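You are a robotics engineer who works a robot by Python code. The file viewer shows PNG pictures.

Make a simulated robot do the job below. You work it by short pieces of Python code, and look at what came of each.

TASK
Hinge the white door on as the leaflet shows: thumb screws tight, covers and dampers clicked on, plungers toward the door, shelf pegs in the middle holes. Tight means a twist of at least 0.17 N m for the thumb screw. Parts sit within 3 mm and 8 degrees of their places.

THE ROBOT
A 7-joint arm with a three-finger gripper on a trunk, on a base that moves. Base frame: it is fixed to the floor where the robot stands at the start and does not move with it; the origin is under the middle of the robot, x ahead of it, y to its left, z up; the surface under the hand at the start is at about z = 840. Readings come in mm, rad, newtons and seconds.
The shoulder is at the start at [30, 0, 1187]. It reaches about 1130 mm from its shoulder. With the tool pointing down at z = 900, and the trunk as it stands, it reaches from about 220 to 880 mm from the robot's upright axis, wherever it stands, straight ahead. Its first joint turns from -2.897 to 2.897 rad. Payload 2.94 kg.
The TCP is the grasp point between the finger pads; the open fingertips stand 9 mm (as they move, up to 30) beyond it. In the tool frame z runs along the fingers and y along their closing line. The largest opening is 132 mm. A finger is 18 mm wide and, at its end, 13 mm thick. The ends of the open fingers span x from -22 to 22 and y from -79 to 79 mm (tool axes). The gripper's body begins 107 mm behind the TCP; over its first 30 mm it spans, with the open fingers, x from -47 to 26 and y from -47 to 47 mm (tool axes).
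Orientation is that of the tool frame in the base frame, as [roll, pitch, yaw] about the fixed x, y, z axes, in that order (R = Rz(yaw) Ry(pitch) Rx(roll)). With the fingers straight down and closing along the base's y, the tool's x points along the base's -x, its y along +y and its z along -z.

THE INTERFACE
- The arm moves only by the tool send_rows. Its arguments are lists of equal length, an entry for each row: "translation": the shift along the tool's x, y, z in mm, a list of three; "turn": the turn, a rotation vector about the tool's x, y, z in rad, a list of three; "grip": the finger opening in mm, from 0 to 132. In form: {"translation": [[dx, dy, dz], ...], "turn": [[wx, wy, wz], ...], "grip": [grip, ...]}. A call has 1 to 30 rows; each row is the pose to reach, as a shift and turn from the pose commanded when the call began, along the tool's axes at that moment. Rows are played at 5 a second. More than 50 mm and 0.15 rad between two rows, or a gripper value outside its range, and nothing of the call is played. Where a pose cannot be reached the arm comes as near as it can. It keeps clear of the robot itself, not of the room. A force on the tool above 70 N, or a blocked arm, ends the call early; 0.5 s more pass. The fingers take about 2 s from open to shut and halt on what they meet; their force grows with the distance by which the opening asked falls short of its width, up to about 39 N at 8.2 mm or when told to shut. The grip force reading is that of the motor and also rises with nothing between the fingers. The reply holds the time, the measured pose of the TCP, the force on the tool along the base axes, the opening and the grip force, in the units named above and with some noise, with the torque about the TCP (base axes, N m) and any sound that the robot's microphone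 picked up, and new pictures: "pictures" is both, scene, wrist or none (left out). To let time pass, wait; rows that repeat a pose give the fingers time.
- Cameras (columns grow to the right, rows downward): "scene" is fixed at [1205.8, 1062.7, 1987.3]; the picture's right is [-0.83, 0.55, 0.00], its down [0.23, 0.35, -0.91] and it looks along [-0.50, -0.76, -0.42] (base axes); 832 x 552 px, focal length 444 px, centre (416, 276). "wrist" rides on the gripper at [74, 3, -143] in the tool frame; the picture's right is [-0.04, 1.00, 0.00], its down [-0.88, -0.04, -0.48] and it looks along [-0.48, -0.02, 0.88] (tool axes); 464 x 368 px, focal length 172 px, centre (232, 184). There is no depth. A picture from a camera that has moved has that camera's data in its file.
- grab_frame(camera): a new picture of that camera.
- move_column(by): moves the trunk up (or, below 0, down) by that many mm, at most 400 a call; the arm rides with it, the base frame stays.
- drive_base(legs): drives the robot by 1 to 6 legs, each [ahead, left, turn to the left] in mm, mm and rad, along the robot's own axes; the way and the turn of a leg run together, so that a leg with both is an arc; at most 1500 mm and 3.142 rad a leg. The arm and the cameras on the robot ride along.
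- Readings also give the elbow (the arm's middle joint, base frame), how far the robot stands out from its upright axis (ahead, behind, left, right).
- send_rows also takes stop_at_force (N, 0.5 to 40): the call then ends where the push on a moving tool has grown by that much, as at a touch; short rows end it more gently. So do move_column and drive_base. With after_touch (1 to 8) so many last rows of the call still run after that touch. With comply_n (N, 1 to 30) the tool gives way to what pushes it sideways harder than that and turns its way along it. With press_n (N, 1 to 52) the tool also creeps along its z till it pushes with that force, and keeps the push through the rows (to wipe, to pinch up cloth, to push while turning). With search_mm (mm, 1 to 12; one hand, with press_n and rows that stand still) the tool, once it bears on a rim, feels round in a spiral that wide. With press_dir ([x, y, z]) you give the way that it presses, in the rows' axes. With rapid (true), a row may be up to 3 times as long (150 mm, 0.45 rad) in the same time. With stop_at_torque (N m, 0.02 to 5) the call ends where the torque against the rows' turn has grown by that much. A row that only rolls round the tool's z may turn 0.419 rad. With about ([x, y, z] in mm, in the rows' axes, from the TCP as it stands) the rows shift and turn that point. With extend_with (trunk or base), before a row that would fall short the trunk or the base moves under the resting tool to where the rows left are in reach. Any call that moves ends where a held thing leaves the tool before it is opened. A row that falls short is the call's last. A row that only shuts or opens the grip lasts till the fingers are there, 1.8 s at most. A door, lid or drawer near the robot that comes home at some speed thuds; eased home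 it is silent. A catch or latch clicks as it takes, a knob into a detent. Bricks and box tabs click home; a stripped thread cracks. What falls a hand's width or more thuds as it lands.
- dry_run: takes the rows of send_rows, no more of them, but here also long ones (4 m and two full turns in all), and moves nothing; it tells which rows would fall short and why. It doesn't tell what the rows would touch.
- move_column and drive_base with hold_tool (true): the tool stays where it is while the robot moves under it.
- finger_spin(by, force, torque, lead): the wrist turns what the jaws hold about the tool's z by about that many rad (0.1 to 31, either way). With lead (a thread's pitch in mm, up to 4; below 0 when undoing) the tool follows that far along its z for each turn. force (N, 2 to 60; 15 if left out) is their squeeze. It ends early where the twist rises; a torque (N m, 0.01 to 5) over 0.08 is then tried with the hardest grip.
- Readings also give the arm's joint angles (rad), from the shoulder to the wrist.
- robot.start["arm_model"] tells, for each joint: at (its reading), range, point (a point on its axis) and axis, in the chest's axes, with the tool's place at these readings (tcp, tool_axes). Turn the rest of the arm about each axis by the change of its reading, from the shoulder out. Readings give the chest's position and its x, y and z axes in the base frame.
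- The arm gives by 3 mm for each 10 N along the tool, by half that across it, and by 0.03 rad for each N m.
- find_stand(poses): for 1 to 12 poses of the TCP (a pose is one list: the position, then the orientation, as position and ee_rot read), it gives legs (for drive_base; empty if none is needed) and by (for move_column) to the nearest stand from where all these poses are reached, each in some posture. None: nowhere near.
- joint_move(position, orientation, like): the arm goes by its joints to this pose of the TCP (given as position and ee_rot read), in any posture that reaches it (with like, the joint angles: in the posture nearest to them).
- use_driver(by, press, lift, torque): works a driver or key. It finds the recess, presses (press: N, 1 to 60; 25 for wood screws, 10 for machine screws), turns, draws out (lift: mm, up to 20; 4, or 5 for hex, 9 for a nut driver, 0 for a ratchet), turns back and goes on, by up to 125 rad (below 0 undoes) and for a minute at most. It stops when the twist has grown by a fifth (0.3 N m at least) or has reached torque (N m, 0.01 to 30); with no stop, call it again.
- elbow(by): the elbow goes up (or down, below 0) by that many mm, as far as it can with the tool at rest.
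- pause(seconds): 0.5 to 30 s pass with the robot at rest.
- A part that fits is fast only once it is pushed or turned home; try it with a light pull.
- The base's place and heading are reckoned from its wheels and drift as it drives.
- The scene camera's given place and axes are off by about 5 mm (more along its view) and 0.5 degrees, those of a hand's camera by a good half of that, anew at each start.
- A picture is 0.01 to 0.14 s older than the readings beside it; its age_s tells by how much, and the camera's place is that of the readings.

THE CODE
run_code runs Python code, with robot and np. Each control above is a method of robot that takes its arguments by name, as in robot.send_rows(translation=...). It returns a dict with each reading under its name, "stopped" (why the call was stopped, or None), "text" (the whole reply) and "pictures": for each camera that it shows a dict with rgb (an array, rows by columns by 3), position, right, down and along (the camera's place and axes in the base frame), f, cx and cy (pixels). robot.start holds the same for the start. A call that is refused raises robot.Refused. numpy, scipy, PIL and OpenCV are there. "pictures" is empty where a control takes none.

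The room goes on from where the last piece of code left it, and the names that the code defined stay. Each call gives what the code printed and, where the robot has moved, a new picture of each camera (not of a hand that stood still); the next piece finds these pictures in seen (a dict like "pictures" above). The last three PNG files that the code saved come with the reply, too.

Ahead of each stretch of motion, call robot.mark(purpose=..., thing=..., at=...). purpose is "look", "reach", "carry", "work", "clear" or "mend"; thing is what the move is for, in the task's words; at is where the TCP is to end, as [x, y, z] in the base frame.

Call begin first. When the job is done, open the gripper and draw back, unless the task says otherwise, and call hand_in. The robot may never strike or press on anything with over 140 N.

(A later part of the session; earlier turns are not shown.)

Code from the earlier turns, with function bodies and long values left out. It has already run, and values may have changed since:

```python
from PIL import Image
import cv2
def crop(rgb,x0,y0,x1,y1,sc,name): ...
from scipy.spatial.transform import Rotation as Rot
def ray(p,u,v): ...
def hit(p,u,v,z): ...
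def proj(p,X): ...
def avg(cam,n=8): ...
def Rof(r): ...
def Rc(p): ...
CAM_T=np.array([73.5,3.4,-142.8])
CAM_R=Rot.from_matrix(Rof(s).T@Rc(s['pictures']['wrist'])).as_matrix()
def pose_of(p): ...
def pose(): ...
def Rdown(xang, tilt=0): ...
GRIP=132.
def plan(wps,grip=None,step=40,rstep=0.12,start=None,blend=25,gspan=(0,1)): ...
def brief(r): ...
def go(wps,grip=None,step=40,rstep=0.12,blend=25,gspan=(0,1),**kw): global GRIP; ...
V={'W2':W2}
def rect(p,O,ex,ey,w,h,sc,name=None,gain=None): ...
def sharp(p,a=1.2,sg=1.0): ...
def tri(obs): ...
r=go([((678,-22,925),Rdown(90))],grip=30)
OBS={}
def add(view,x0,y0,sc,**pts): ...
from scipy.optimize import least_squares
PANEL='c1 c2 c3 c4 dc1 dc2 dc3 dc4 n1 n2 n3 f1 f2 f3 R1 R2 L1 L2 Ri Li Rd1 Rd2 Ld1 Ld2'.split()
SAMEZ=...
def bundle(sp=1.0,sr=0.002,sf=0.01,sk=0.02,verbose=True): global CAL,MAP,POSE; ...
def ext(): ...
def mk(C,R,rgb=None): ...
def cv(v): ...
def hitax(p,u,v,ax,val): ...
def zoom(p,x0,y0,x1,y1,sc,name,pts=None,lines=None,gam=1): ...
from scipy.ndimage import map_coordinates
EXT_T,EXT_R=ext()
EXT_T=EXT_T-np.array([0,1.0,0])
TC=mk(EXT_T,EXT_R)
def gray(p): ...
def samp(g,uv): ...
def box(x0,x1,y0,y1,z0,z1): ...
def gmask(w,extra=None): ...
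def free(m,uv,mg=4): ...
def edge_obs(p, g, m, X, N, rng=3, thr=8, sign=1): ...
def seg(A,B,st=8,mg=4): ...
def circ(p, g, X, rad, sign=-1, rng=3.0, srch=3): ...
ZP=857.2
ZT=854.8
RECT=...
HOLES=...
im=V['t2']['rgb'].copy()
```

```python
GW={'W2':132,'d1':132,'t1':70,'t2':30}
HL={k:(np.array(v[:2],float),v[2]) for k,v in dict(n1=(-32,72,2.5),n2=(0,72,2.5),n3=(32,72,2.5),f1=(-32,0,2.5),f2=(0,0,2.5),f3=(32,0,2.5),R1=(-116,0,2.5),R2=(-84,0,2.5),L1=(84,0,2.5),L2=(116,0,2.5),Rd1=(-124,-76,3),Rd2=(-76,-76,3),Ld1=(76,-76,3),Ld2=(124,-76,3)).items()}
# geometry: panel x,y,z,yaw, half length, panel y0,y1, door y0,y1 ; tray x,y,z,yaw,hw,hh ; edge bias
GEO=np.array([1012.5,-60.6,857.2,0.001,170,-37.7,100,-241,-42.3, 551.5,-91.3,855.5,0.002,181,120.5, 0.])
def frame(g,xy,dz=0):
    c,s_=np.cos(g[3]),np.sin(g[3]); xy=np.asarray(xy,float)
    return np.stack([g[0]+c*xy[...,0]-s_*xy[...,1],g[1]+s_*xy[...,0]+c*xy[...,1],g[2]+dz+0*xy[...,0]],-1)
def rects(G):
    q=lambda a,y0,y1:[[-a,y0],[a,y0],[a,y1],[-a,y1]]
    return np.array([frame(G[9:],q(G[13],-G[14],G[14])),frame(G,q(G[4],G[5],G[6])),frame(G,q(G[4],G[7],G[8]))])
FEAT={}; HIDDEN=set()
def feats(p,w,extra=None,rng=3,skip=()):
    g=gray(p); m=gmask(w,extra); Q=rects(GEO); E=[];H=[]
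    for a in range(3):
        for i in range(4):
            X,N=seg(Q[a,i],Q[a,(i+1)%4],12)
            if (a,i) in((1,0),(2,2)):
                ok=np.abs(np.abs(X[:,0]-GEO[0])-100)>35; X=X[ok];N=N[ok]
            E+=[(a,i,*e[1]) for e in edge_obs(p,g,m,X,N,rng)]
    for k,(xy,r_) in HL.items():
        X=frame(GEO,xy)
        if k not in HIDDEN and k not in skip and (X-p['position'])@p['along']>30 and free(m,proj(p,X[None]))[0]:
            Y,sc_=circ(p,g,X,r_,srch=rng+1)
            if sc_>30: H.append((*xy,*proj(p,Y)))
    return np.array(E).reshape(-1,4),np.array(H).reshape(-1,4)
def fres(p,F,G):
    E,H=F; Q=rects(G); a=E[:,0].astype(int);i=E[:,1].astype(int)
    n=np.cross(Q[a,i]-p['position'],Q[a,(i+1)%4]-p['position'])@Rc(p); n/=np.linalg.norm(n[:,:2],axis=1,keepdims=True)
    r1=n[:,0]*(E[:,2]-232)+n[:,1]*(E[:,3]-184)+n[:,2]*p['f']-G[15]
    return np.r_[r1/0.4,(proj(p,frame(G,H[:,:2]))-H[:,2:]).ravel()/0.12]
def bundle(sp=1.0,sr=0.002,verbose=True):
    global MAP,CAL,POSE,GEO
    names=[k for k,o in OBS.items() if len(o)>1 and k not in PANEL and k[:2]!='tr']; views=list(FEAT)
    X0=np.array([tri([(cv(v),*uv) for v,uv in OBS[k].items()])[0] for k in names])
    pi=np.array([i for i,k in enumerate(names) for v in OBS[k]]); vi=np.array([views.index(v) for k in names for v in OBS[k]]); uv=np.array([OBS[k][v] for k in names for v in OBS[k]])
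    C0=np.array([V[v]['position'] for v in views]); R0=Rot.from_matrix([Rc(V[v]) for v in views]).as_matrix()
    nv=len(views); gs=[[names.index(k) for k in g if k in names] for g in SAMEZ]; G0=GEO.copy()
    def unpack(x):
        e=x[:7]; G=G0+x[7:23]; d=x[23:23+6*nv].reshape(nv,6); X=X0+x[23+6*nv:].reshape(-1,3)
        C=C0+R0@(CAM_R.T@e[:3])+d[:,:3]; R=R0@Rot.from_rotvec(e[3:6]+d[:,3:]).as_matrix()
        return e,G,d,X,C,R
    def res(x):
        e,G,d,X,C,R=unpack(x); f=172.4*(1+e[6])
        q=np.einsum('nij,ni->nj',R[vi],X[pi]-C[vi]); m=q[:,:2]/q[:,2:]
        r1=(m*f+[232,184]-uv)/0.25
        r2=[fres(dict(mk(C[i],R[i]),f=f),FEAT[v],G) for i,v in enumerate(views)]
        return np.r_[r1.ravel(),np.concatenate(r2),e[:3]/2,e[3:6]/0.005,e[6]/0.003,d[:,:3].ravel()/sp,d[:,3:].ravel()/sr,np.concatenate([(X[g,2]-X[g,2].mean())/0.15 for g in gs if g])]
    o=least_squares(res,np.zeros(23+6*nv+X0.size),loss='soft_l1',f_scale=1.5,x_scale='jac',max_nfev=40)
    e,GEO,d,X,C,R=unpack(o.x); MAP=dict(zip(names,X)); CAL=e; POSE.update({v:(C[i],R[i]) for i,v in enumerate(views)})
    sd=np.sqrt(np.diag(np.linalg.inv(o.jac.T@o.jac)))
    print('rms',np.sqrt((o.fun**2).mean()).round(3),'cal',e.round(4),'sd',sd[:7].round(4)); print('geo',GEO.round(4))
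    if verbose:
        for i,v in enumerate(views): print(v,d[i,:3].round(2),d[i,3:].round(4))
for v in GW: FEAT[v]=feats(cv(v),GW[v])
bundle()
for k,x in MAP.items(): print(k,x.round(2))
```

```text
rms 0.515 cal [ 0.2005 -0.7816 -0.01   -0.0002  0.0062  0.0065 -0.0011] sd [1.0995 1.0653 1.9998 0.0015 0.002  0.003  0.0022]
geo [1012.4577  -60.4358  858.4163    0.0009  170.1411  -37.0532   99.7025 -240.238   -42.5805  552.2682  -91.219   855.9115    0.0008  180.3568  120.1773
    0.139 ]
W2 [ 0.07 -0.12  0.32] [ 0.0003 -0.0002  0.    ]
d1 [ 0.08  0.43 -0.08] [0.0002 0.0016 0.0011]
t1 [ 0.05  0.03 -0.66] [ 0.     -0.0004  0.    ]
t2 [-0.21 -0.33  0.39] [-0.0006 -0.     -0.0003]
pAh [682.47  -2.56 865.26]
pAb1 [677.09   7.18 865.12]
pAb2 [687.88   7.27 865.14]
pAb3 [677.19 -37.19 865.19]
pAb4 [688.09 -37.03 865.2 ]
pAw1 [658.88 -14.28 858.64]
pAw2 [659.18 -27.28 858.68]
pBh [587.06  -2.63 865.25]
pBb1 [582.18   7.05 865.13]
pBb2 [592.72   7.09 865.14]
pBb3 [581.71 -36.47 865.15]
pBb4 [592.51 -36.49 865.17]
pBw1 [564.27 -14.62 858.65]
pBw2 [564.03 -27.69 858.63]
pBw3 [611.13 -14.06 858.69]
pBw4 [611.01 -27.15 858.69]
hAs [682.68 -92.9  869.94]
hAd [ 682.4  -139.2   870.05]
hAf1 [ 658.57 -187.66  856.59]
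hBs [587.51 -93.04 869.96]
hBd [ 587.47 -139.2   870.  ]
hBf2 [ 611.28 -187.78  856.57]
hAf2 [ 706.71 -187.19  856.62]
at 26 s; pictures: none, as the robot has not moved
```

```python
EXT_T,EXT_R=ext(); TC=mk(EXT_T,EXT_R)
ft=[hitax(TC,90+757/6,70+548/6,0,9),hitax(TC,90+945/6,70+466/6,0,22),hitax(TC,20+888/5,814/5,0,9),hitax(TC,20+1235/5,738/5,0,22)]
print(np.round(ft,1))
CUR=None
def locate(name,w=None,extra=None,n=10,skip=()):
    global CUR,CP
    w=LAST['grip_width'] if w is None else w
    p=avg('wrist',n); V[name]=p; GW[name]=w
    R0=Rot.from_matrix(Rc(p)).as_matrix(); C0=p['position']+R0@(CAM_R.T@CAL[:3]); R0=R0@Rot.from_rotvec(CAL[3:6]).as_matrix()
    cam=lambda x:mk(C0+x[:3],R0@Rot.from_rotvec(x[3:]).as_matrix(),p['rgb']); x=np.zeros(6)
    for rng in (4,2):
        F=feats(cam(x),w,extra,rng,skip)
        o=least_squares(lambda x:np.r_[fres(cam(x),F,GEO),x[:3]/1.0,x[3:]/0.0015],x,loss='soft_l1',f_scale=1.5,x_scale='jac'); x=o.x
    FEAT[name]=F; c=cam(x); POSE[name]=(c['position'],Rc(c)); CP=c
    R=Rc(c)@EXT_R.T; CUR=(c['position']-R@EXT_T,R)
    print('  loc',name,CUR[0].round(2),np.degrees(Rot.from_matrix(R).as_euler('xyz')).round(2),'d',x[:3].round(1),x[3:].round(4),'n',len(F[0]),len(F[1]),'rms',np.sqrt((o.fun**2).mean()).round(2))
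    return CUR
def go(wps,grip=None,step=40,rstep=0.12,blend=25,gspan=(0,1),**kw):
    global GRIP,LAST,CUR
    rows=plan(wps,grip,step,rstep,CUR,blend,gspan)
    r=robot.send_rows(**rows,**kw); GRIP=rows['grip'][-1]; brief(r); LAST=r
    Rl_=[w[1] for w in wps if w[1] is not None]
    CUR=(np.array(wps[-1][0],float),Rl_[-1] if Rl_ else CUR[1]) if not r['stopped'] else (np.array(r['position']),Rof(r))
    return r
def grip(w,n=1):
    global GRIP,LAST
    r=robot.send_rows(translation=[[0,0,0]]*n,turn=[[0,0,0]]*n,grip=[w]*n); GRIP=w; LAST=r; brief(r); return r
LAST=r
locate('t2',30)
R90=Rdown(90.05)
robot.mark(purpose="reach",thing="mounting plate",at=[682.5,-20.6,888])
r=go([((682.5,-20.6,900),R90),((682.5,-20.6,886.5),R90)],grip=24,step=4,blend=4,gspan=(0,.4),stop_at_force=3)
locate('g1'); zoom(CP,170,100,300,230,9,'a.png');
```

```text
[[  9.  -15.7  28.3]
 [ 22.   17.4  28.7]
 [  9.  -35.1  26.6]
 [ 22.   36.6  25.7]]
  loc t2 [678.59 -22.76 923.7 ] [179.78  -0.09  89.89] d [-0.1 -0.3  0.3] [-0.0008 -0.0001 -0.0001] n 103 5 rms 0.37
t: 29.0 | position: [682.3, -20.6, 887.7] | ee_rot: [-3.139, 0.006, 1.57] | ft_force: [0.6, 0.3, -0.8] | torque: [-0.04, 0.0, -0.01] | grip_width: 24.7 | finger_force: 0.0 | joint angles: [1.936, 0.18, 0.723, 1.787, 0.002, 0.443, -0.36] | joints allow a turn about the tool's z of: [3.316, -2.618] | stopped in row 11: the force on the tool changed by as much as was asked; the commanded pose now lies on the row's line, as far along as the tool got | stopped: stopped in row 11: the force on the tool changed by as much as was asked; the commanded pose now lies on the row's line, as far along as the tool got
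  loc g1 [681.82 -20.77 888.74] [179.99   0.23  89.89] d [-1.5 -0.2  0.7] [-0.0001  0.0003  0.0007] n 75 4 rms 0.43
at 29 s; pictures: scene, wrist, a.png
```

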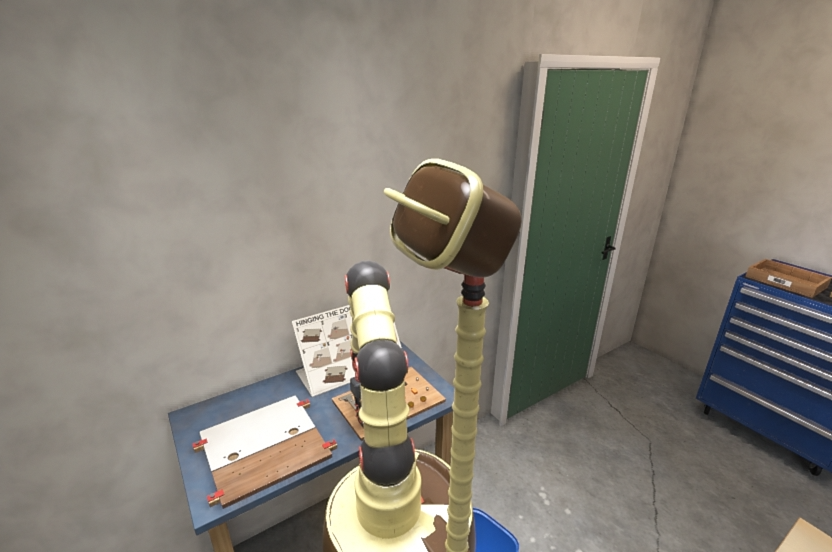

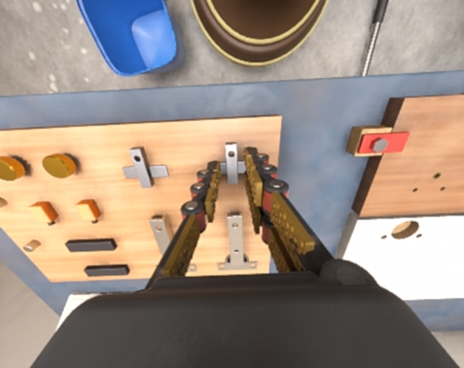

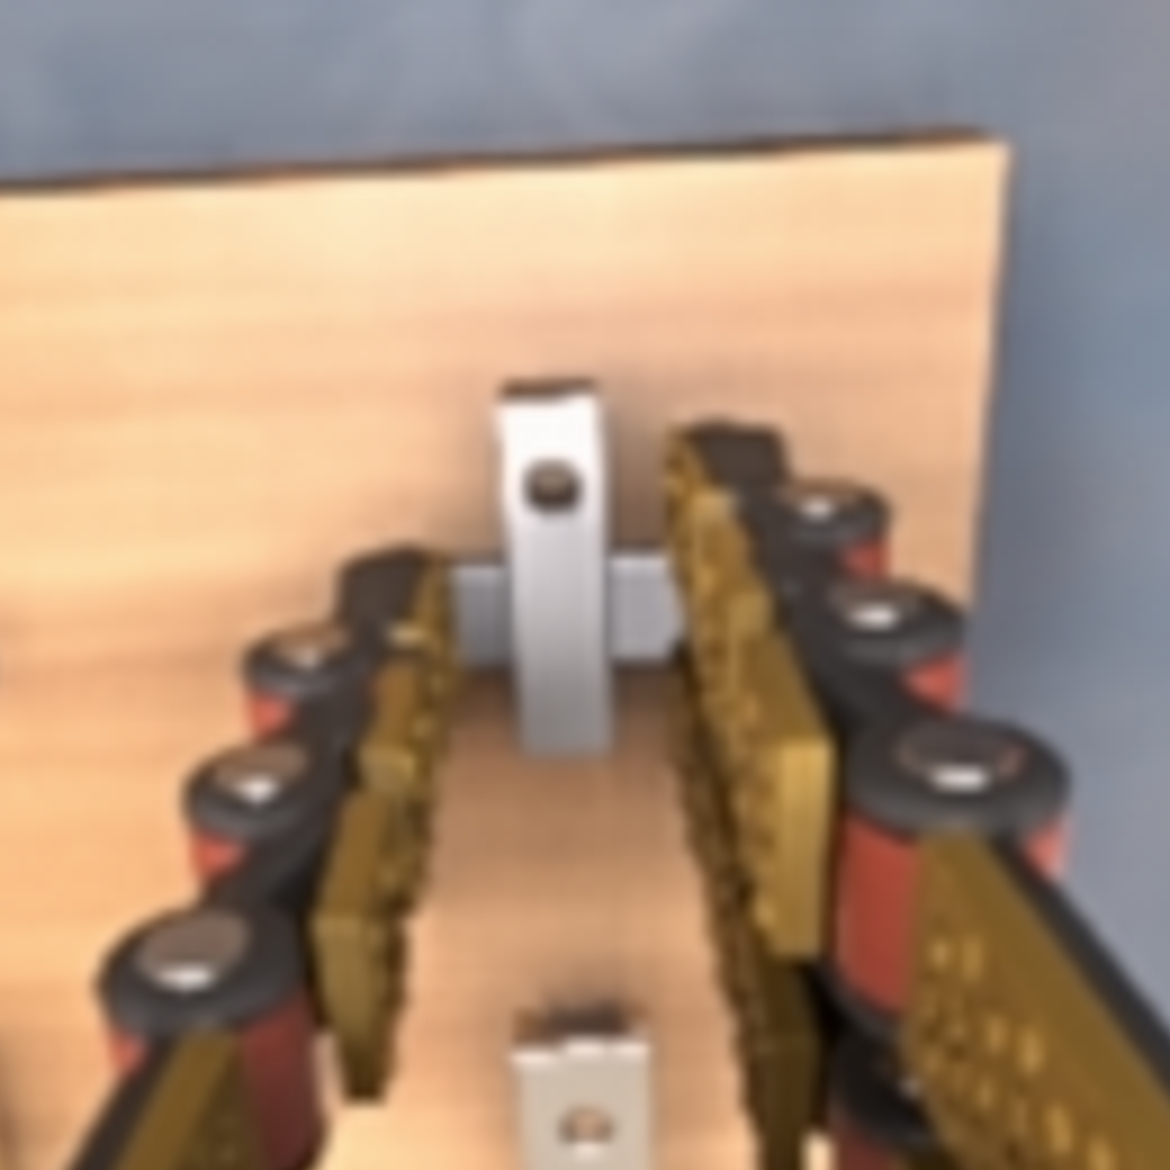

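```python
r=grip(2)
locate('g1c'); zoom(CP,170,100,300,230,9,'a.png',pts=[MAP['pAh'],MAP['pAb1'],MAP['pAb2'],MAP['pAb3'],MAP['pAb4']]);
print(circ(CP,gray(CP),MAP['pAh'],3),circ(cv('g1'),gray(cv('g1')),MAP['pAh'],3))
```

```text
t: 30.8 | position: [682.2, -20.6, 887.2] | ee_rot: [-3.14, 0.004, 1.57] | ft_force: [-0.2, 0.3, -0.2] | mean force: [0.04, 0.24, 0.17] | torque: [0.0, -0.01, 0.0] | grip_width: 11.0 | finger_force: 38.3 | joint angles: [1.936, 0.182, 0.723, 1.787, 0.003, 0.443, -0.36] | joints allow a turn about the tool's z of: [3.316, -2.618] | stopped: None
  loc g1c [681.56 -20.8  888.26] [179.95   0.17  89.89] d [-1.6 -0.2  0.7] [0.0002 0.0004 0.0007] n 74 4 rms 0.4
(array([682.4564559 ,  -3.41335742, 865.2598999 ]), np.float32(111.7513)) (array([682.59151338,  -3.26360684, 865.2598999 ]), np.float32(112.77362))
at 31 s; pictures: scene, wrist, a.png
```

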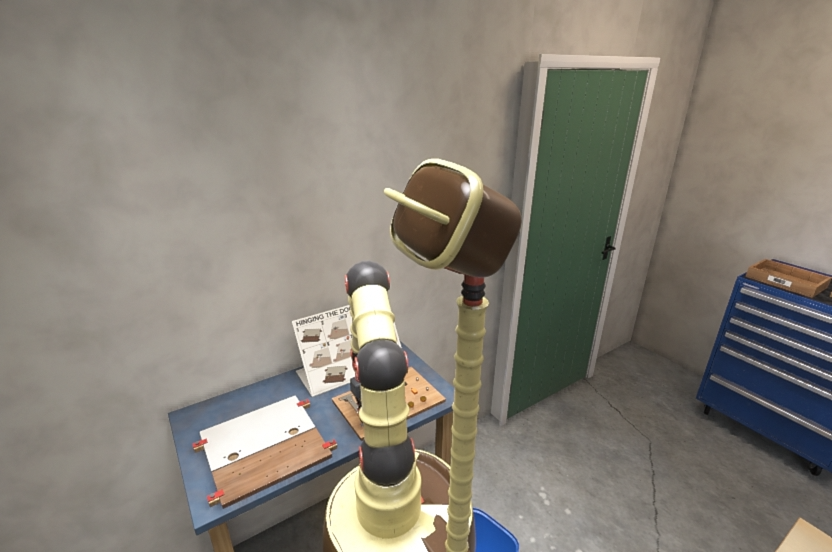

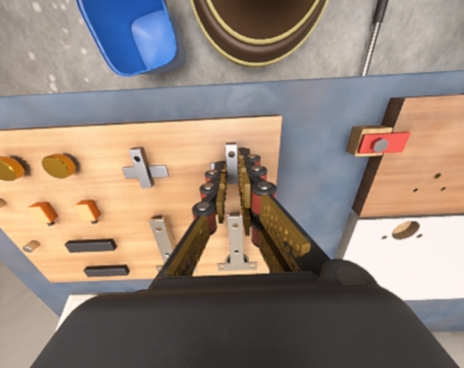

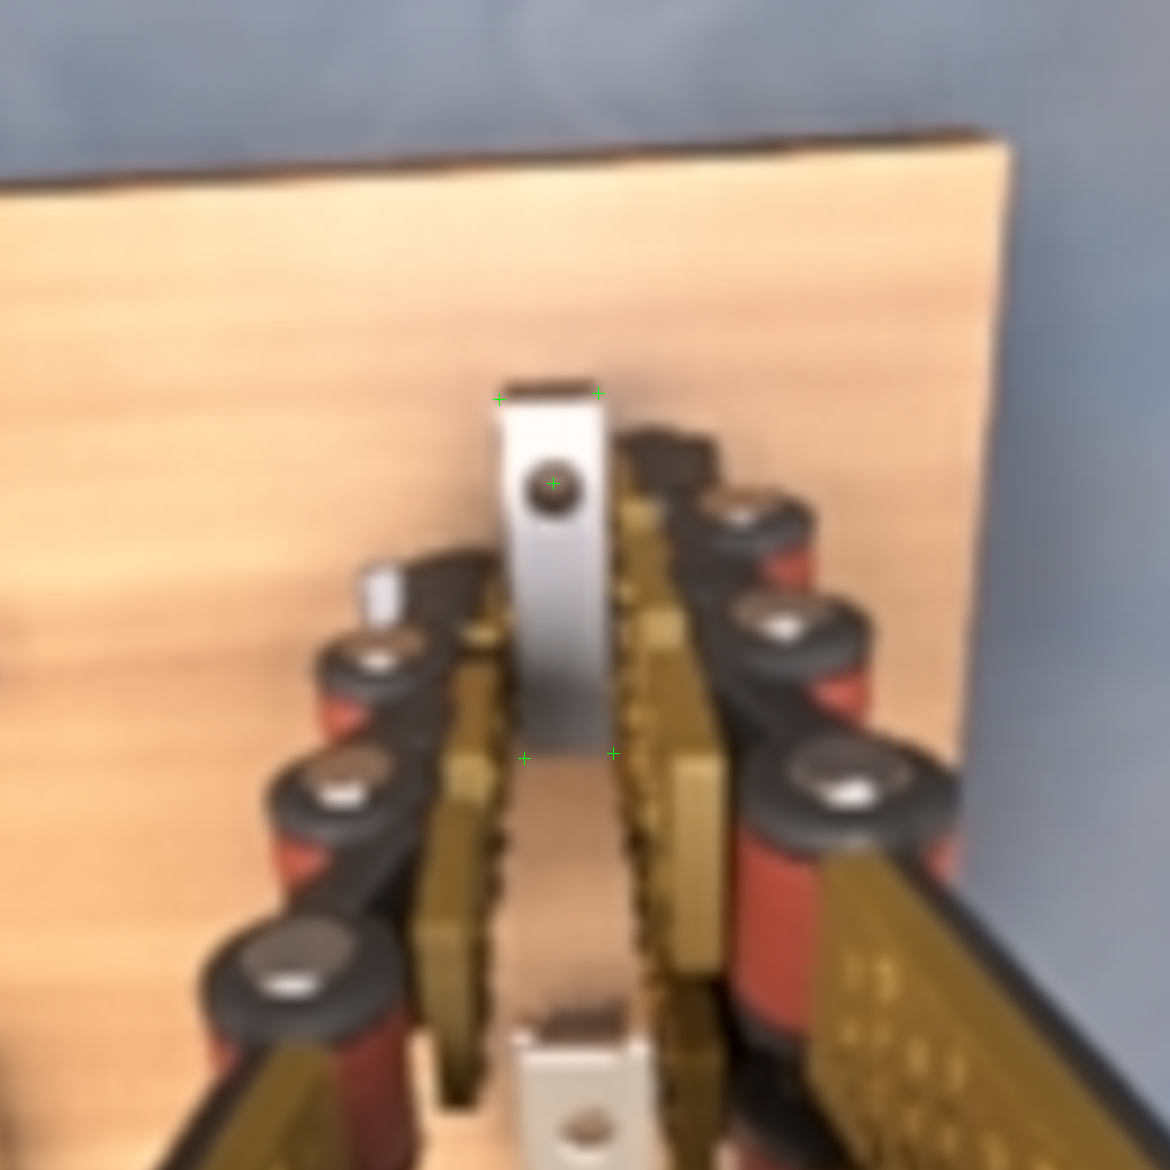

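```python
def intool(X): return CUR[1].T@(np.array(X,float)-CUR[0])
def inworld(x): return CUR[0]+np.asarray(x,float)@CUR[1].T
HELD=intool([682.5,-20.85,855.9]); print(HELD)
TGT=frame(GEO,[100,0]); T=TGT-R90@HELD; print(T)
robot.mark(purpose="carry",thing="mounting plate",at=T.tolist())
p0=CUR[0]
r=go([(p0+[0,0,16],None)],step=6)
r=go([(p0+[10,0,55],None),(T+[-15,0,55],R90),(T+[0,0,15],R90)],blend=20)
locate('h1',extra=[box(-18,30,-25,25,20,42)]); zoom(CP,170,100,300,230,9,'a.png',pts=[inworld(HELD+[17.6,0,-9.3]),frame(GEO,[100,18]),frame(GEO,[84,0]),frame(GEO,[116,0])]);
print(inworld(HELD)-TGT)
```

```text
[ 0.04770382  0.90548307 32.36499782]
[1111.5521683   -60.3908007   890.78128501]
t: 32.2 | position: [682.9, -20.6, 903.9] | ee_rot: [-3.14, 0.004, 1.57] | ft_force: [0.1, -0.9, 0.1] | torque: [-0.05, -0.02, 0.02] | grip_width: 11.0 | finger_force: 39.1 | joint angles: [1.936, 0.155, 0.707, 1.799, 0.002, 0.473, -0.36] | joints allow a turn about the tool's z of: [3.316, -2.618] | stopped: None
t: 36.1 | position: [1112.4, -60.8, 903.4] | ee_rot: [-3.133, -0.003, 1.567] | ft_force: [-0.1, 0.2, -0.4] | torque: [-0.01, 0.02, -0.02] | grip_width: 11.0 | finger_force: 39.1 | joint angles: [1.063, 0.318, 0.635, 1.597, -0.005, 0.593, 0.52] | joints allow a turn about the tool's z of: [2.443, -3.491] | stopped: None
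  loc h1 [1110.97  -60.27  904.08] [-179.64   -0.31   89.89] d [-1.4  0.9 -0.6] [0.001  0.0006 0.0013] n 73 10 rms 0.46
[-0.7857311   0.28950659 13.29059094]
at 36 s; pictures: scene, wrist, a.png
```

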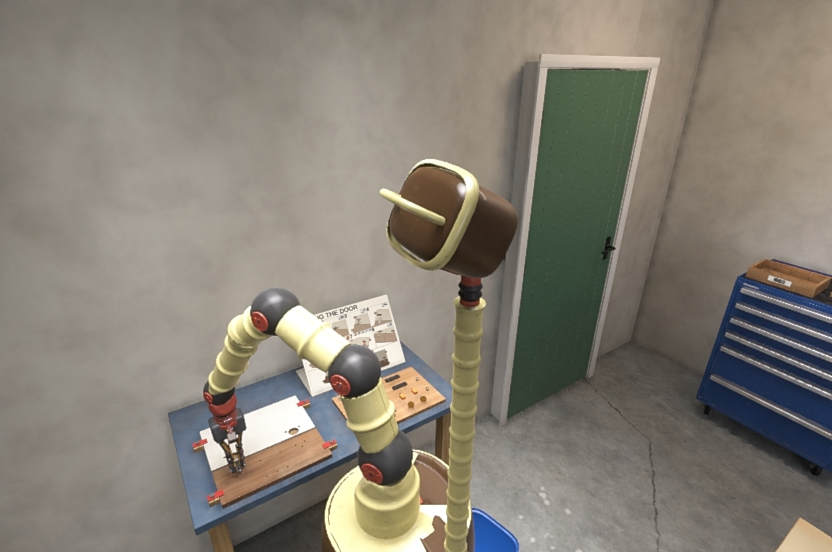

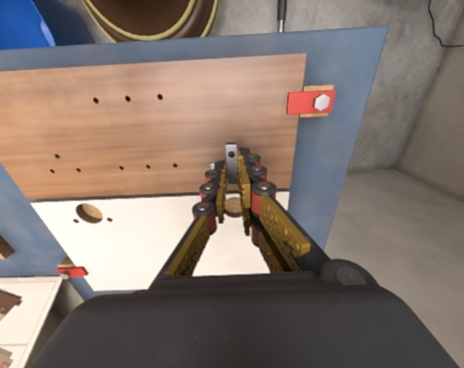

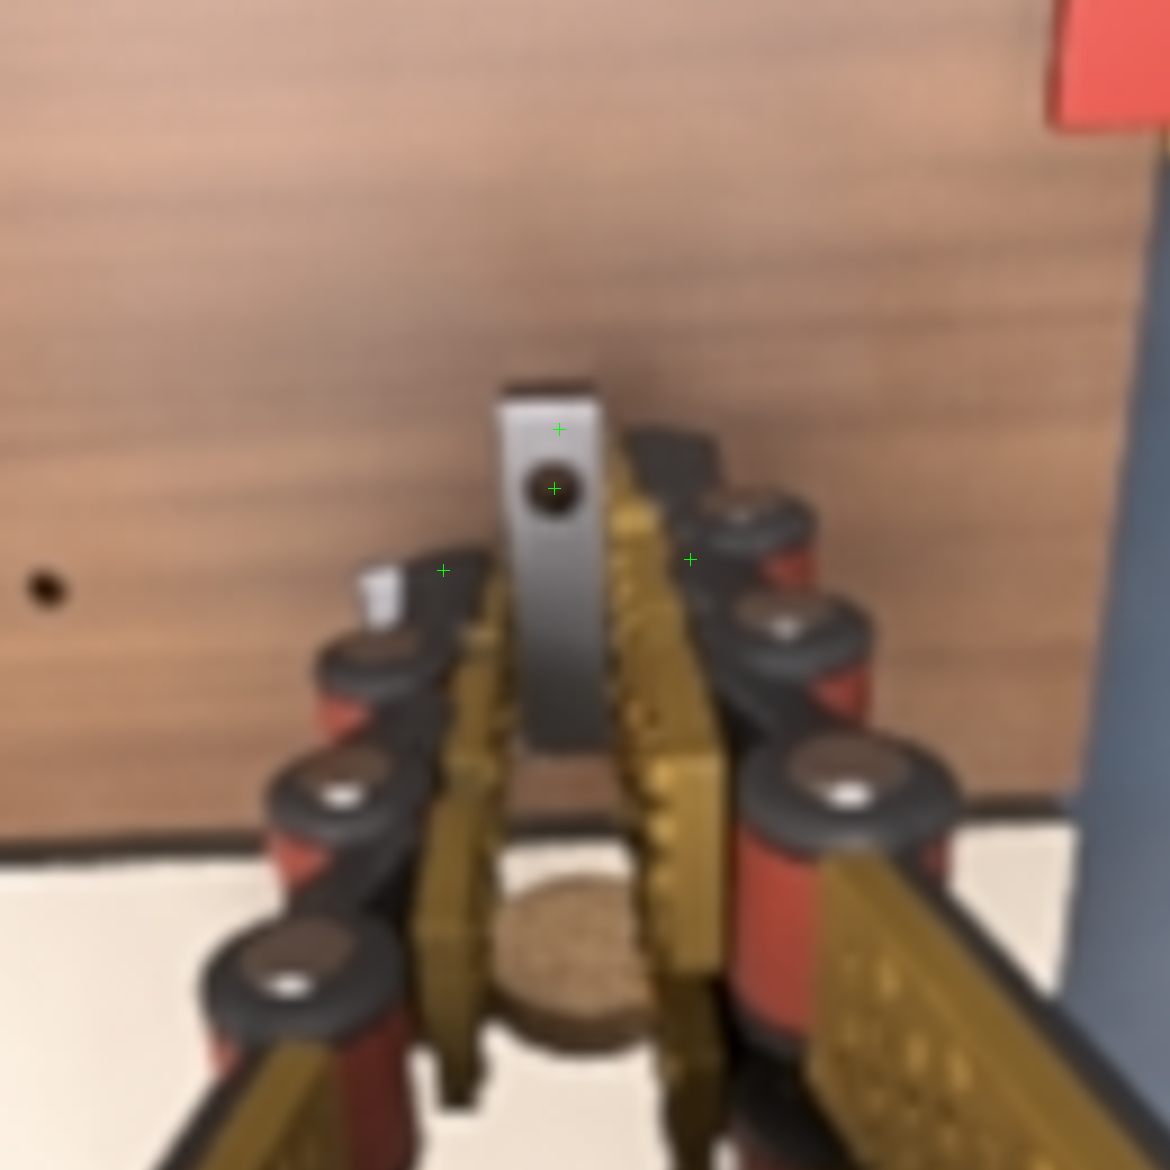

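```python
XB=[box(-18,30,-25,25,20,42)]
r=go([(T+[0,0,11],R90),(T+[0,0,-1],R90)],step=2,blend=1,stop_at_force=5)
locate('h1b',extra=XB); print(inworld(HELD)-TGT)
```

```text
t: 38.1 | position: [1111.2, -60.8, 889.2] | ee_rot: [-3.14, 0.001, 1.572] | ft_force: [-1.0, 2.1, 2.1] | torque: [0.03, 0.06, 0.0] | grip_width: 11.0 | finger_force: 39.4 | joint angles: [1.061, 0.335, 0.649, 1.592, -0.002, 0.562, 0.515] | joints allow a turn about the tool's z of: [2.443, -3.491] | stopped: None
  loc h1b [1112.07  -59.99  890.53] [179.99   0.05  90.13] d [-0.6  1.2 -0.7] [0.0002 0.0009 0.0005] n 66 10 rms 0.48
[ 0.51935491  0.37615726 -0.25037105]
at 38 s; pictures: scene, wrist
```

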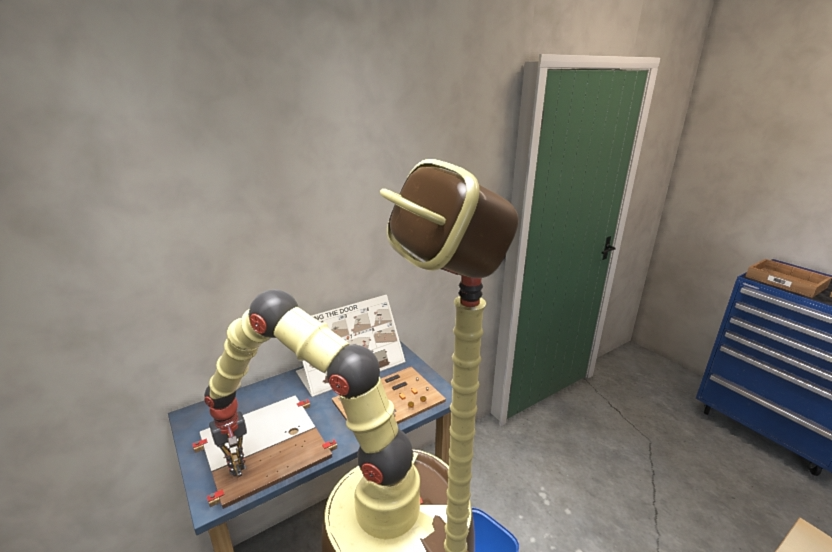

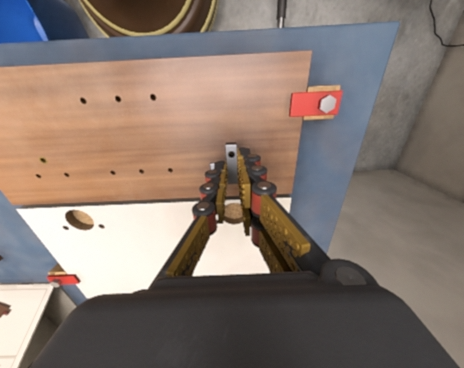

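```python
robot.mark(purpose="work",thing="mounting plate",at=T.tolist())
def rel(dz_list,g=None,**kw):
    global LAST,GRIP
    g=[GRIP]*len(dz_list) if g is None else g
    r=robot.send_rows(translation=[[0,0,float(d)] for d in dz_list],turn=[[0,0,0]]*len(dz_list),grip=[float(x) for x in g],**kw); GRIP=g[-1]; LAST=r; brief(r); return r
r=rel([2,4,5],stop_at_force=18)
locate('h1c',extra=XB); print(inworld(HELD)-TGT)
print(circ(CP,gray(CP),frame(GEO,[100,18],9.3),3)[0]-frame(GEO,[100,18]))
```

```text
t: 39.0 | position: [1111.3, -60.9, 889.2] | ee_rot: [-3.14, 0.001, 1.572] | ft_force: [-4.5, 5.6, 15.8] | torque: [0.05, 0.11, -0.03] | grip_width: 11.0 | finger_force: 38.5 | joint angles: [1.061, 0.344, 0.648, 1.583, -0.003, 0.567, 0.517] | joints allow a turn about the tool's z of: [2.443, -3.491] | stopped: None
  loc h1c [1112.11  -60.14  890.44] [-179.97    0.02   90.1 ] d [-0.6  1.2 -0.8] [0.0003 0.0011 0.0008] n 66 10 rms 0.49
[ 0.5349591   0.24279241 -0.33710724]
[ 0.46681784 -0.16356864  9.3       ]
at 39 s; pictures: scene, wrist
```

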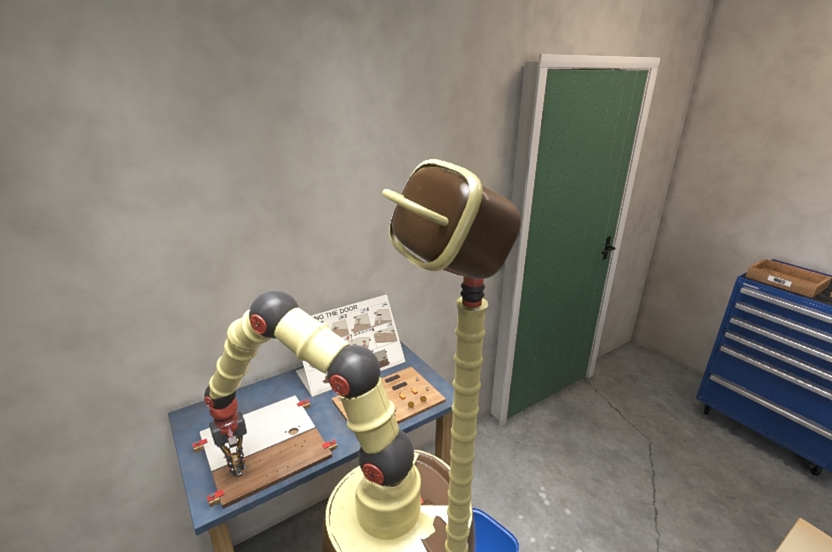

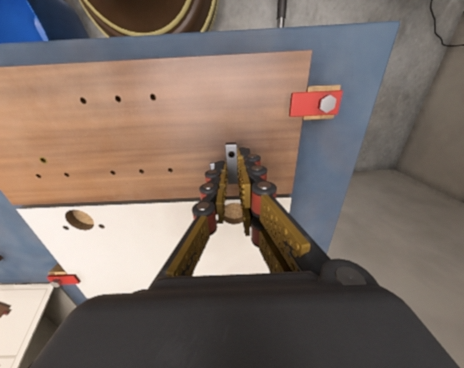

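```python
robot.mark(purpose="clear",thing="mounting plate",at=(T+[-20,-5,50]).tolist())
r=rel([-4,-6,-6.5,-7],[2,14,28,30])
CUR=(CUR[0]+[0,0,1.2],CUR[1])
r=go([(T+[0,0,25],R90),(T+[-40,-10,55],R90)],step=30,blend=15)
HIDDEN|={'L1','L2'}
locate('u1'); zoom(CP,200,80,330,210,9,'a.png',pts=[frame(GEO,[100,18],9.3)])
G=np.array([681.6,-136,890.8])
robot.mark(purpose="reach",thing="hinge",at=G.tolist())
r=go([(G+[25,0,55],R90),(G+[0,0,22],R90)],blend=25)
locate('t3'); zoom(CP,170,90,300,220,9,'b.png',pts=[MAP[k] for k in ['hAs','hAd','hAf1','hAf2']]);
```

```text
t: 41.2 | position: [1113.2, -61.0, 891.2] | ee_rot: [3.138, 0.003, 1.572] | ft_force: [0.0, -0.4, -0.5] | torque: [0.02, -0.02, -0.02] | grip_width: 31.1 | finger_force: 0.0 | joint angles: [1.065, 0.332, 0.649, 1.593, 0.003, 0.559, 0.508] | joints allow a turn about the tool's z of: [2.443, -3.491] | stopped: None
t: 42.5 | position: [1073.1, -70.5, 946.0] | ee_rot: [3.136, 0.003, 1.572] | ft_force: [-0.1, 0.5, 0.6] | torque: [0.04, -0.03, 0.01] | grip_width: 31.1 | finger_force: 0.1 | joint angles: [1.14, 0.234, 0.614, 1.646, 0.007, 0.639, 0.429] | joints allow a turn about the tool's z of: [2.443, -3.316] | stopped: None
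  loc u1 [1071.71  -70.71  946.23] [179.61   0.12  90.13] d [-0.9  0.3  1.4] [-0.      0.0022  0.0004] n 108 10 rms 0.54
t: 46.2 | position: [682.5, -135.4, 913.0] | ee_rot: [-3.136, 0.003, 1.571] | ft_force: [1.3, -0.2, 0.2] | torque: [-0.02, 0.01, 0.01] | grip_width: 31.1 | finger_force: 0.1 | joint angles: [1.864, 0.356, 0.607, 1.534, -0.005, 0.635, -0.284] | joints allow a turn about the tool's z of: [3.142, -2.618] | stopped: None
  loc t3 [ 681.72 -135.39  914.22] [-179.8     0.19   90.11] d [-1.   0.9 -0.3] [-0.0008 -0.0015  0.0005] n 67 3 rms 0.34
at 46 s; pictures: scene, wrist, a.png, b.png
```

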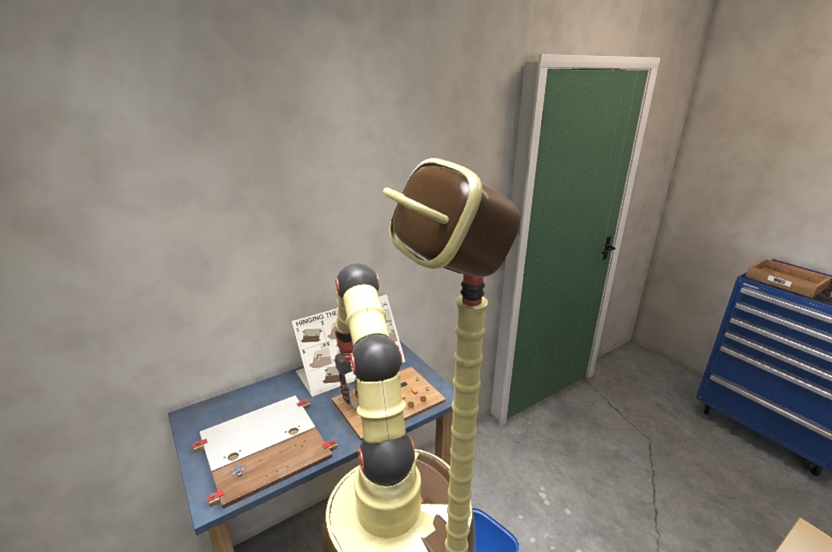

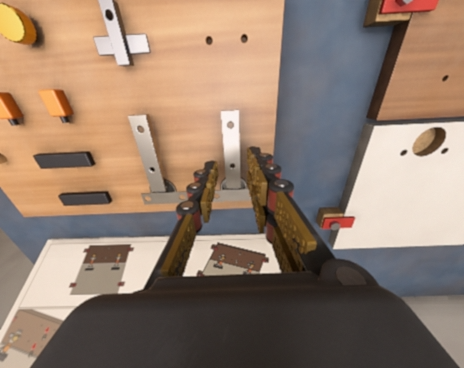

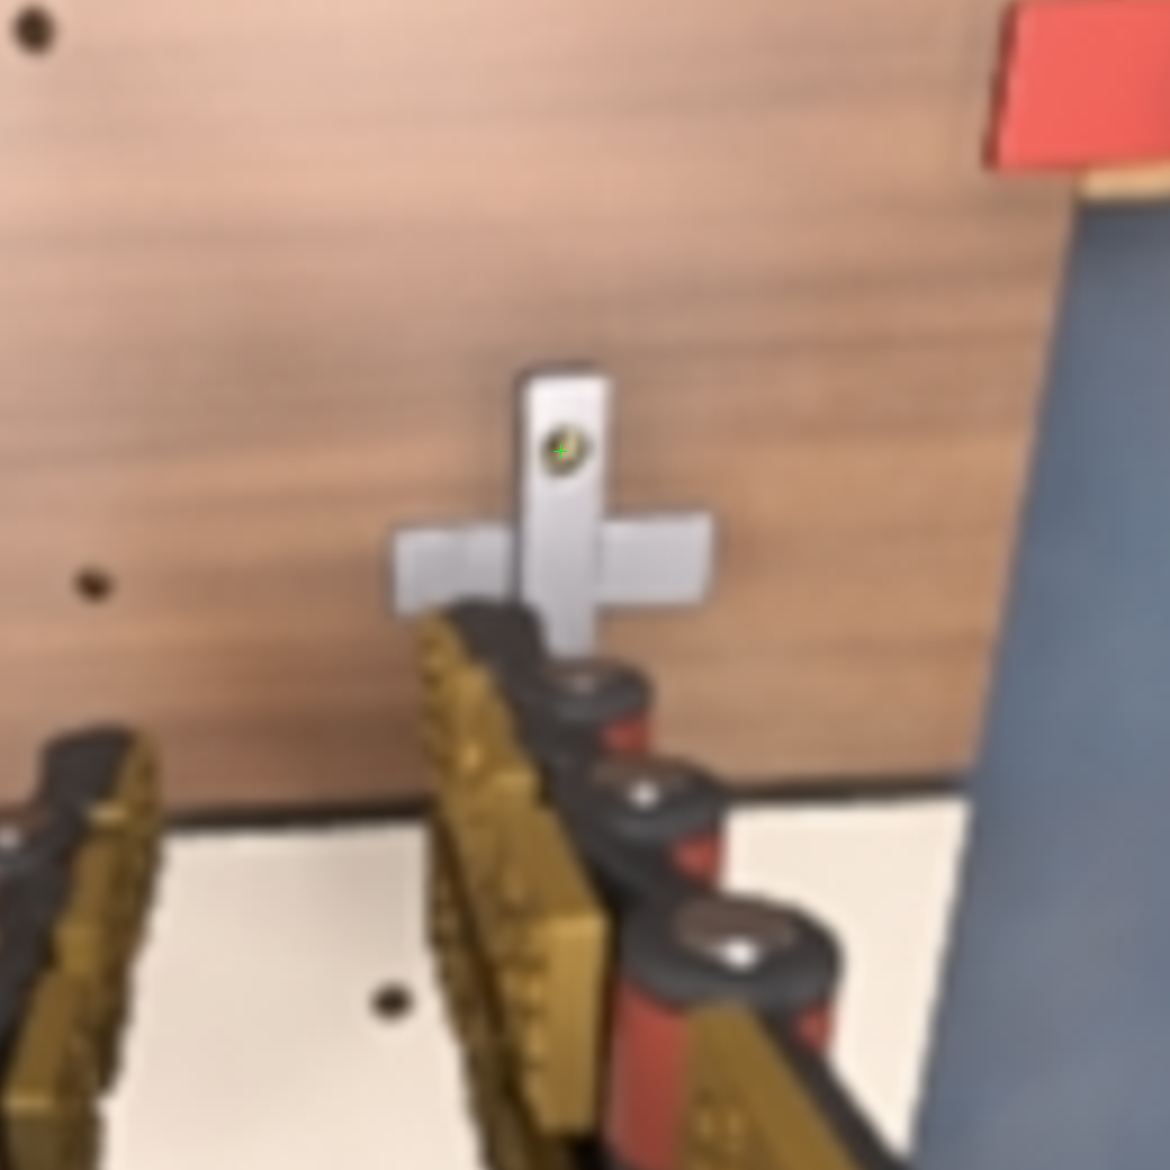

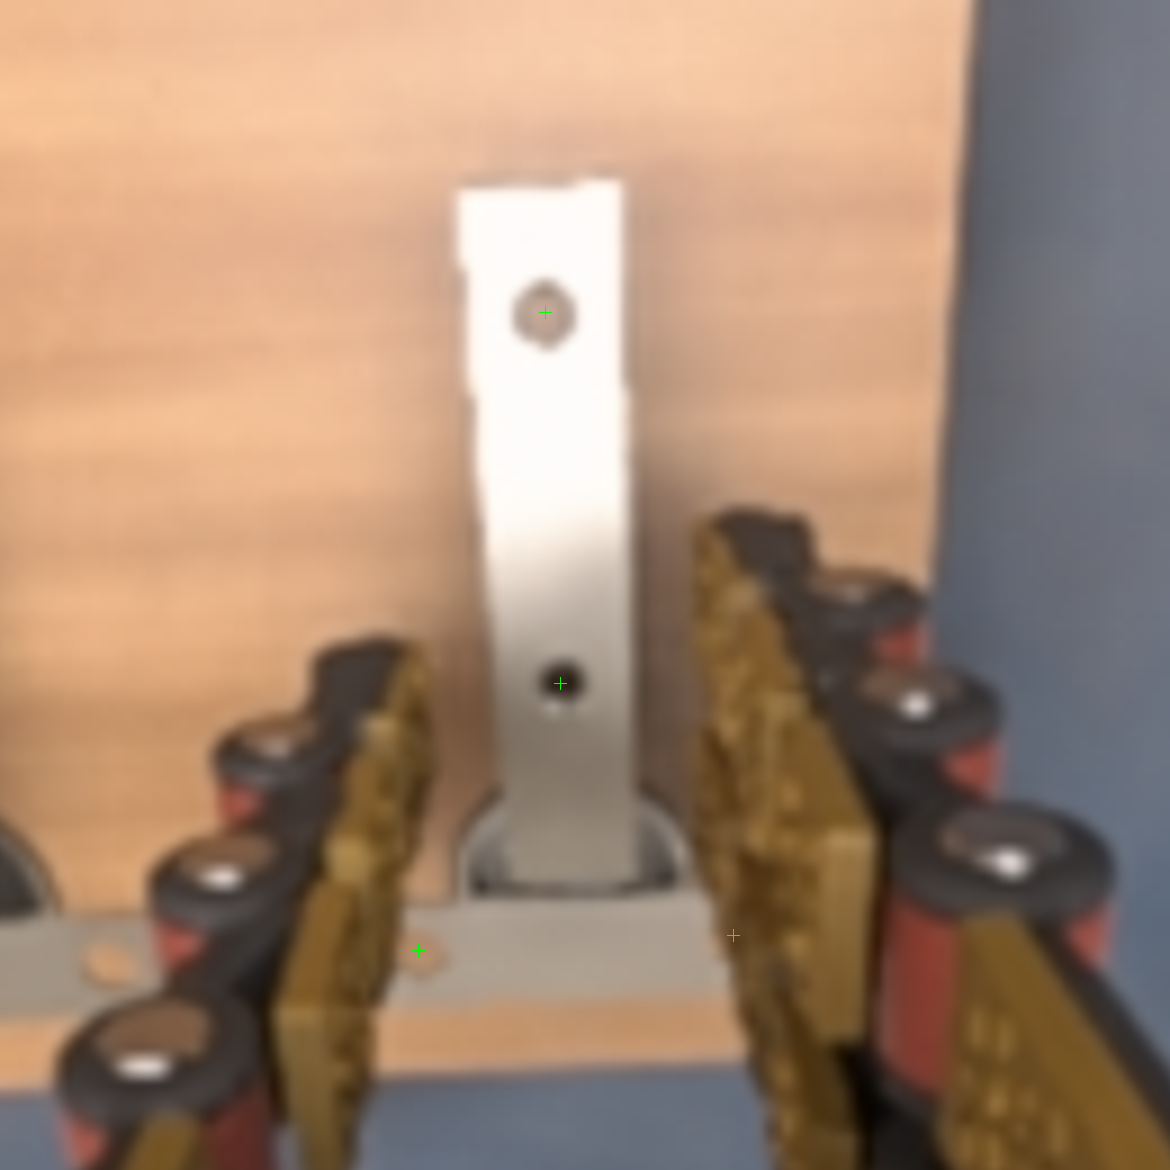

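```python
r=go([(G,R90)],step=8,stop_at_force=6)
r=grip(6)
XH=[box(-65,58,-11,11,15,45),box(-65,-20,-32,32,28,48)]
locate('g2c',extra=XH); zoom(CP,170,100,300,230,9,'a.png',pts=[MAP[k] for k in ['hAs','hAd','hAf1','hAf2']]);
g_=gray(CP); hs=circ(CP,g_,MAP['hAs'],3); hd=circ(CP,g_,MAP['hAd'],2.5); print(hs,hd)
```

```text
t: 47.7 | position: [682.3, -137.0, 890.9] | ee_rot: [-3.14, 0.0, 1.574] | ft_force: [0.3, -1.1, -0.3] | torque: [0.01, -0.02, 0.02] | grip_width: 31.1 | finger_force: 0.1 | joint angles: [1.864, 0.394, 0.62, 1.515, -0.003, 0.606, -0.286] | joints allow a turn about the tool's z of: [3.142, -2.618] | stopped: None
t: 48.9 | position: [682.2, -137.1, 891.3] | ee_rot: [-3.14, 0.0, 1.574] | ft_force: [0.9, -0.5, -0.5] | mean force: [0.05, 0.18, -0.01] | torque: [0.02, 0.0, 0.0] | grip_width: 18.4 | finger_force: 39.1 | joint angles: [1.864, 0.394, 0.62, 1.515, -0.003, 0.607, -0.286] | joints allow a turn about the tool's z of: [3.142, -2.618] | stopped: None
  loc g2c [ 681.46 -137.15  891.27] [-179.9     0.02   90.1 ] d [-1.2  1.  -0.5] [ 0.     -0.0008  0.0003] n 60 1 rms 0.34
(array([682.3299941 , -92.84874281, 869.9414004 ]), np.float32(57.819057)) (array([ 682.52033835, -139.0193763 ,  870.04581681]), np.float32(72.11219))
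at 49 s; pictures: scene, wrist, a.png
```

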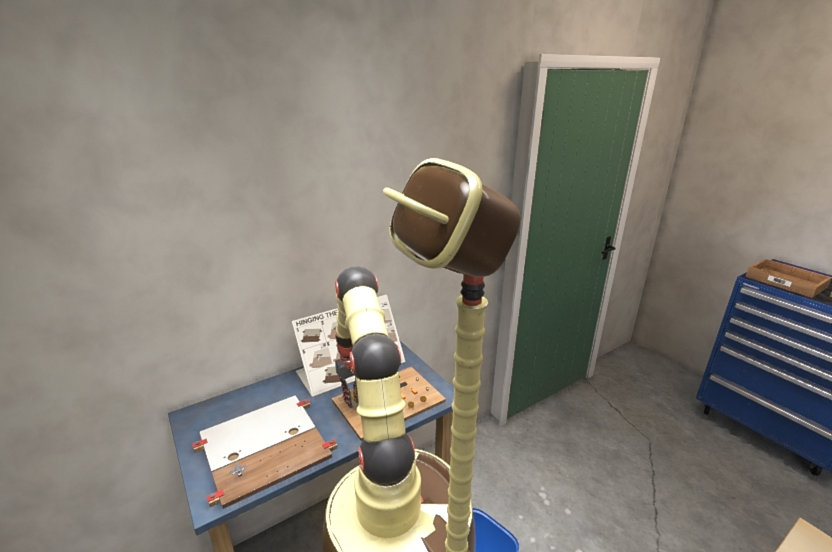

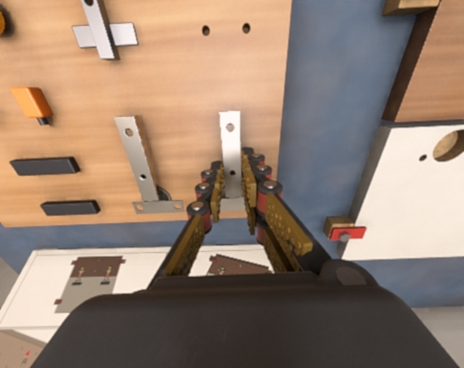

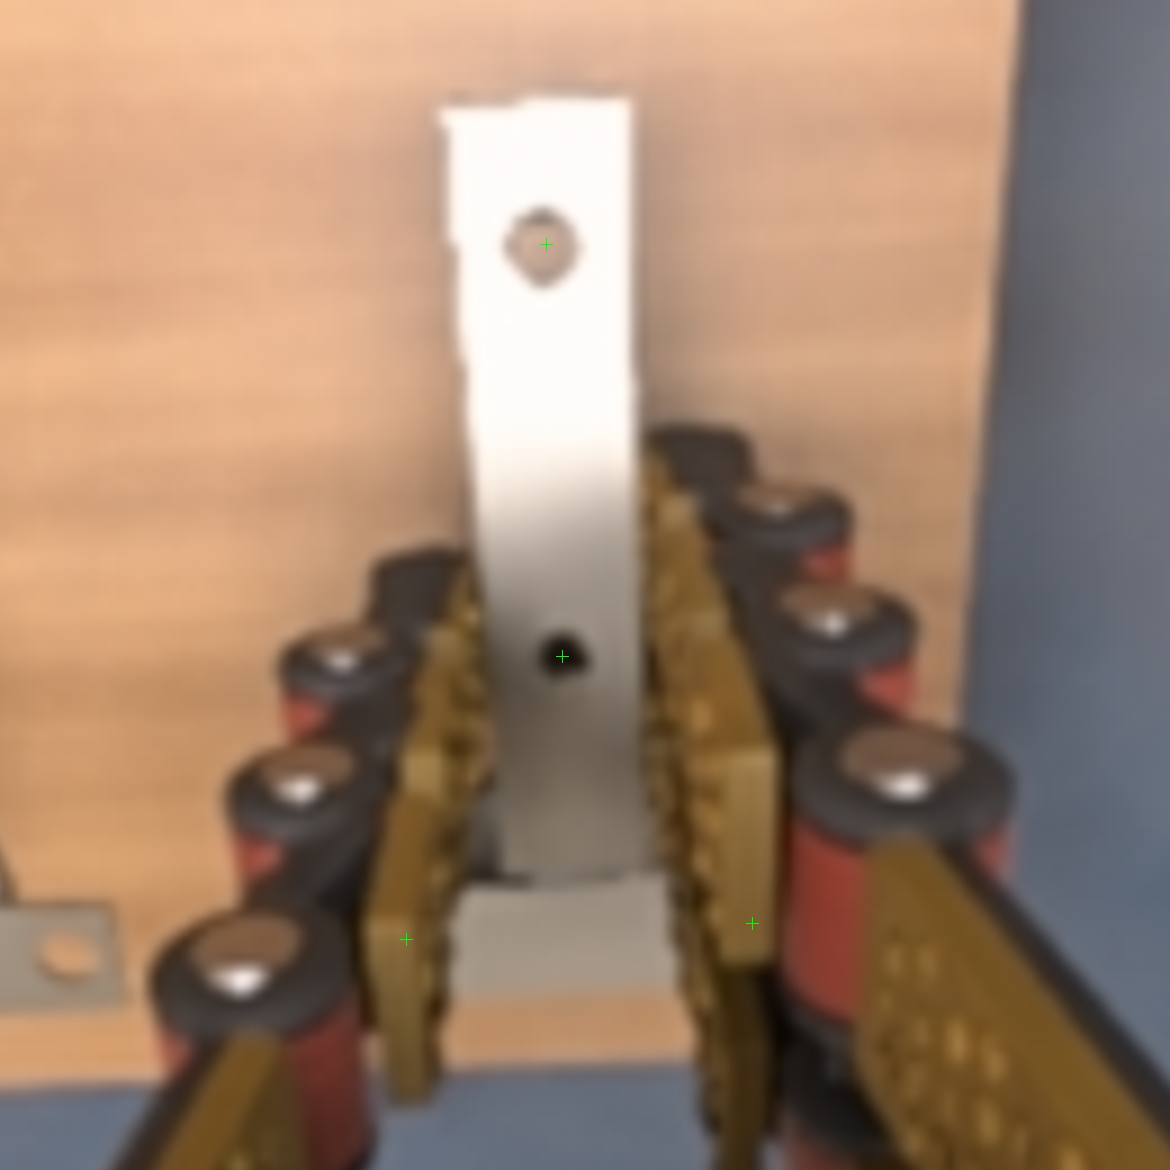

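```python
HELD=intool([682.48,-139.05,855.9]); print(HELD); FT=[intool(hs[0]),intool(hd[0])]
TGT=frame(GEO,[100.1,-27.9]); T=TGT-R90@HELD; print(T)
robot.mark(purpose="carry",thing="hinge",at=T.tolist())
p0=CUR[0]
r=go([(p0+[0,0,18],None)],step=7)
r=go([(p0+[10,3,60],None),(T+[-15,-3,60],R90),(T+[0,0,20],R90)],blend=20)
locate('h2',extra=XH); zoom(CP,170,100,300,230,9,'a.png',pts=[inworld(x) for x in FT]+[frame(GEO,[100,18],9.3)]);
print(inworld(HELD)-TGT)
```

```text
[-1.89153632  1.07681999 35.37116192]
[1111.50522141  -86.35160514  893.78744911]
t: 50.2 | position: [681.9, -136.2, 907.4] | ee_rot: [3.141, 0.0, 1.574] | ft_force: [-0.4, 0.3, -1.1] | torque: [0.04, 0.04, -0.02] | grip_width: 18.4 | finger_force: 39.3 | joint angles: [1.864, 0.368, 0.607, 1.527, -0.003, 0.635, -0.286] | joints allow a turn about the tool's z of: [3.142, -2.618] | stopped: None
t: 54.2 | position: [1111.3, -86.6, 912.7] | ee_rot: [3.142, -0.003, 1.57] | ft_force: [0.3, 0.4, -0.7] | torque: [0.0, 0.01, 0.01] | grip_width: 18.4 | finger_force: 39.1 | joint angles: [1.087, 0.347, 0.613, 1.543, 0.003, 0.635, 0.485] | joints allow a turn about the tool's z of: [2.443, -3.491] | stopped: None
  loc h2 [1110.86  -86.23  912.66] [-179.99   -0.26   90.05] d [-1.2  0.7 -0.2] [-0.001   0.002  -0.0008] n 79 10 rms 0.51
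[-0.6496276   0.283732   18.86555567]
at 54 s; pictures: scene, wrist, a.png
```

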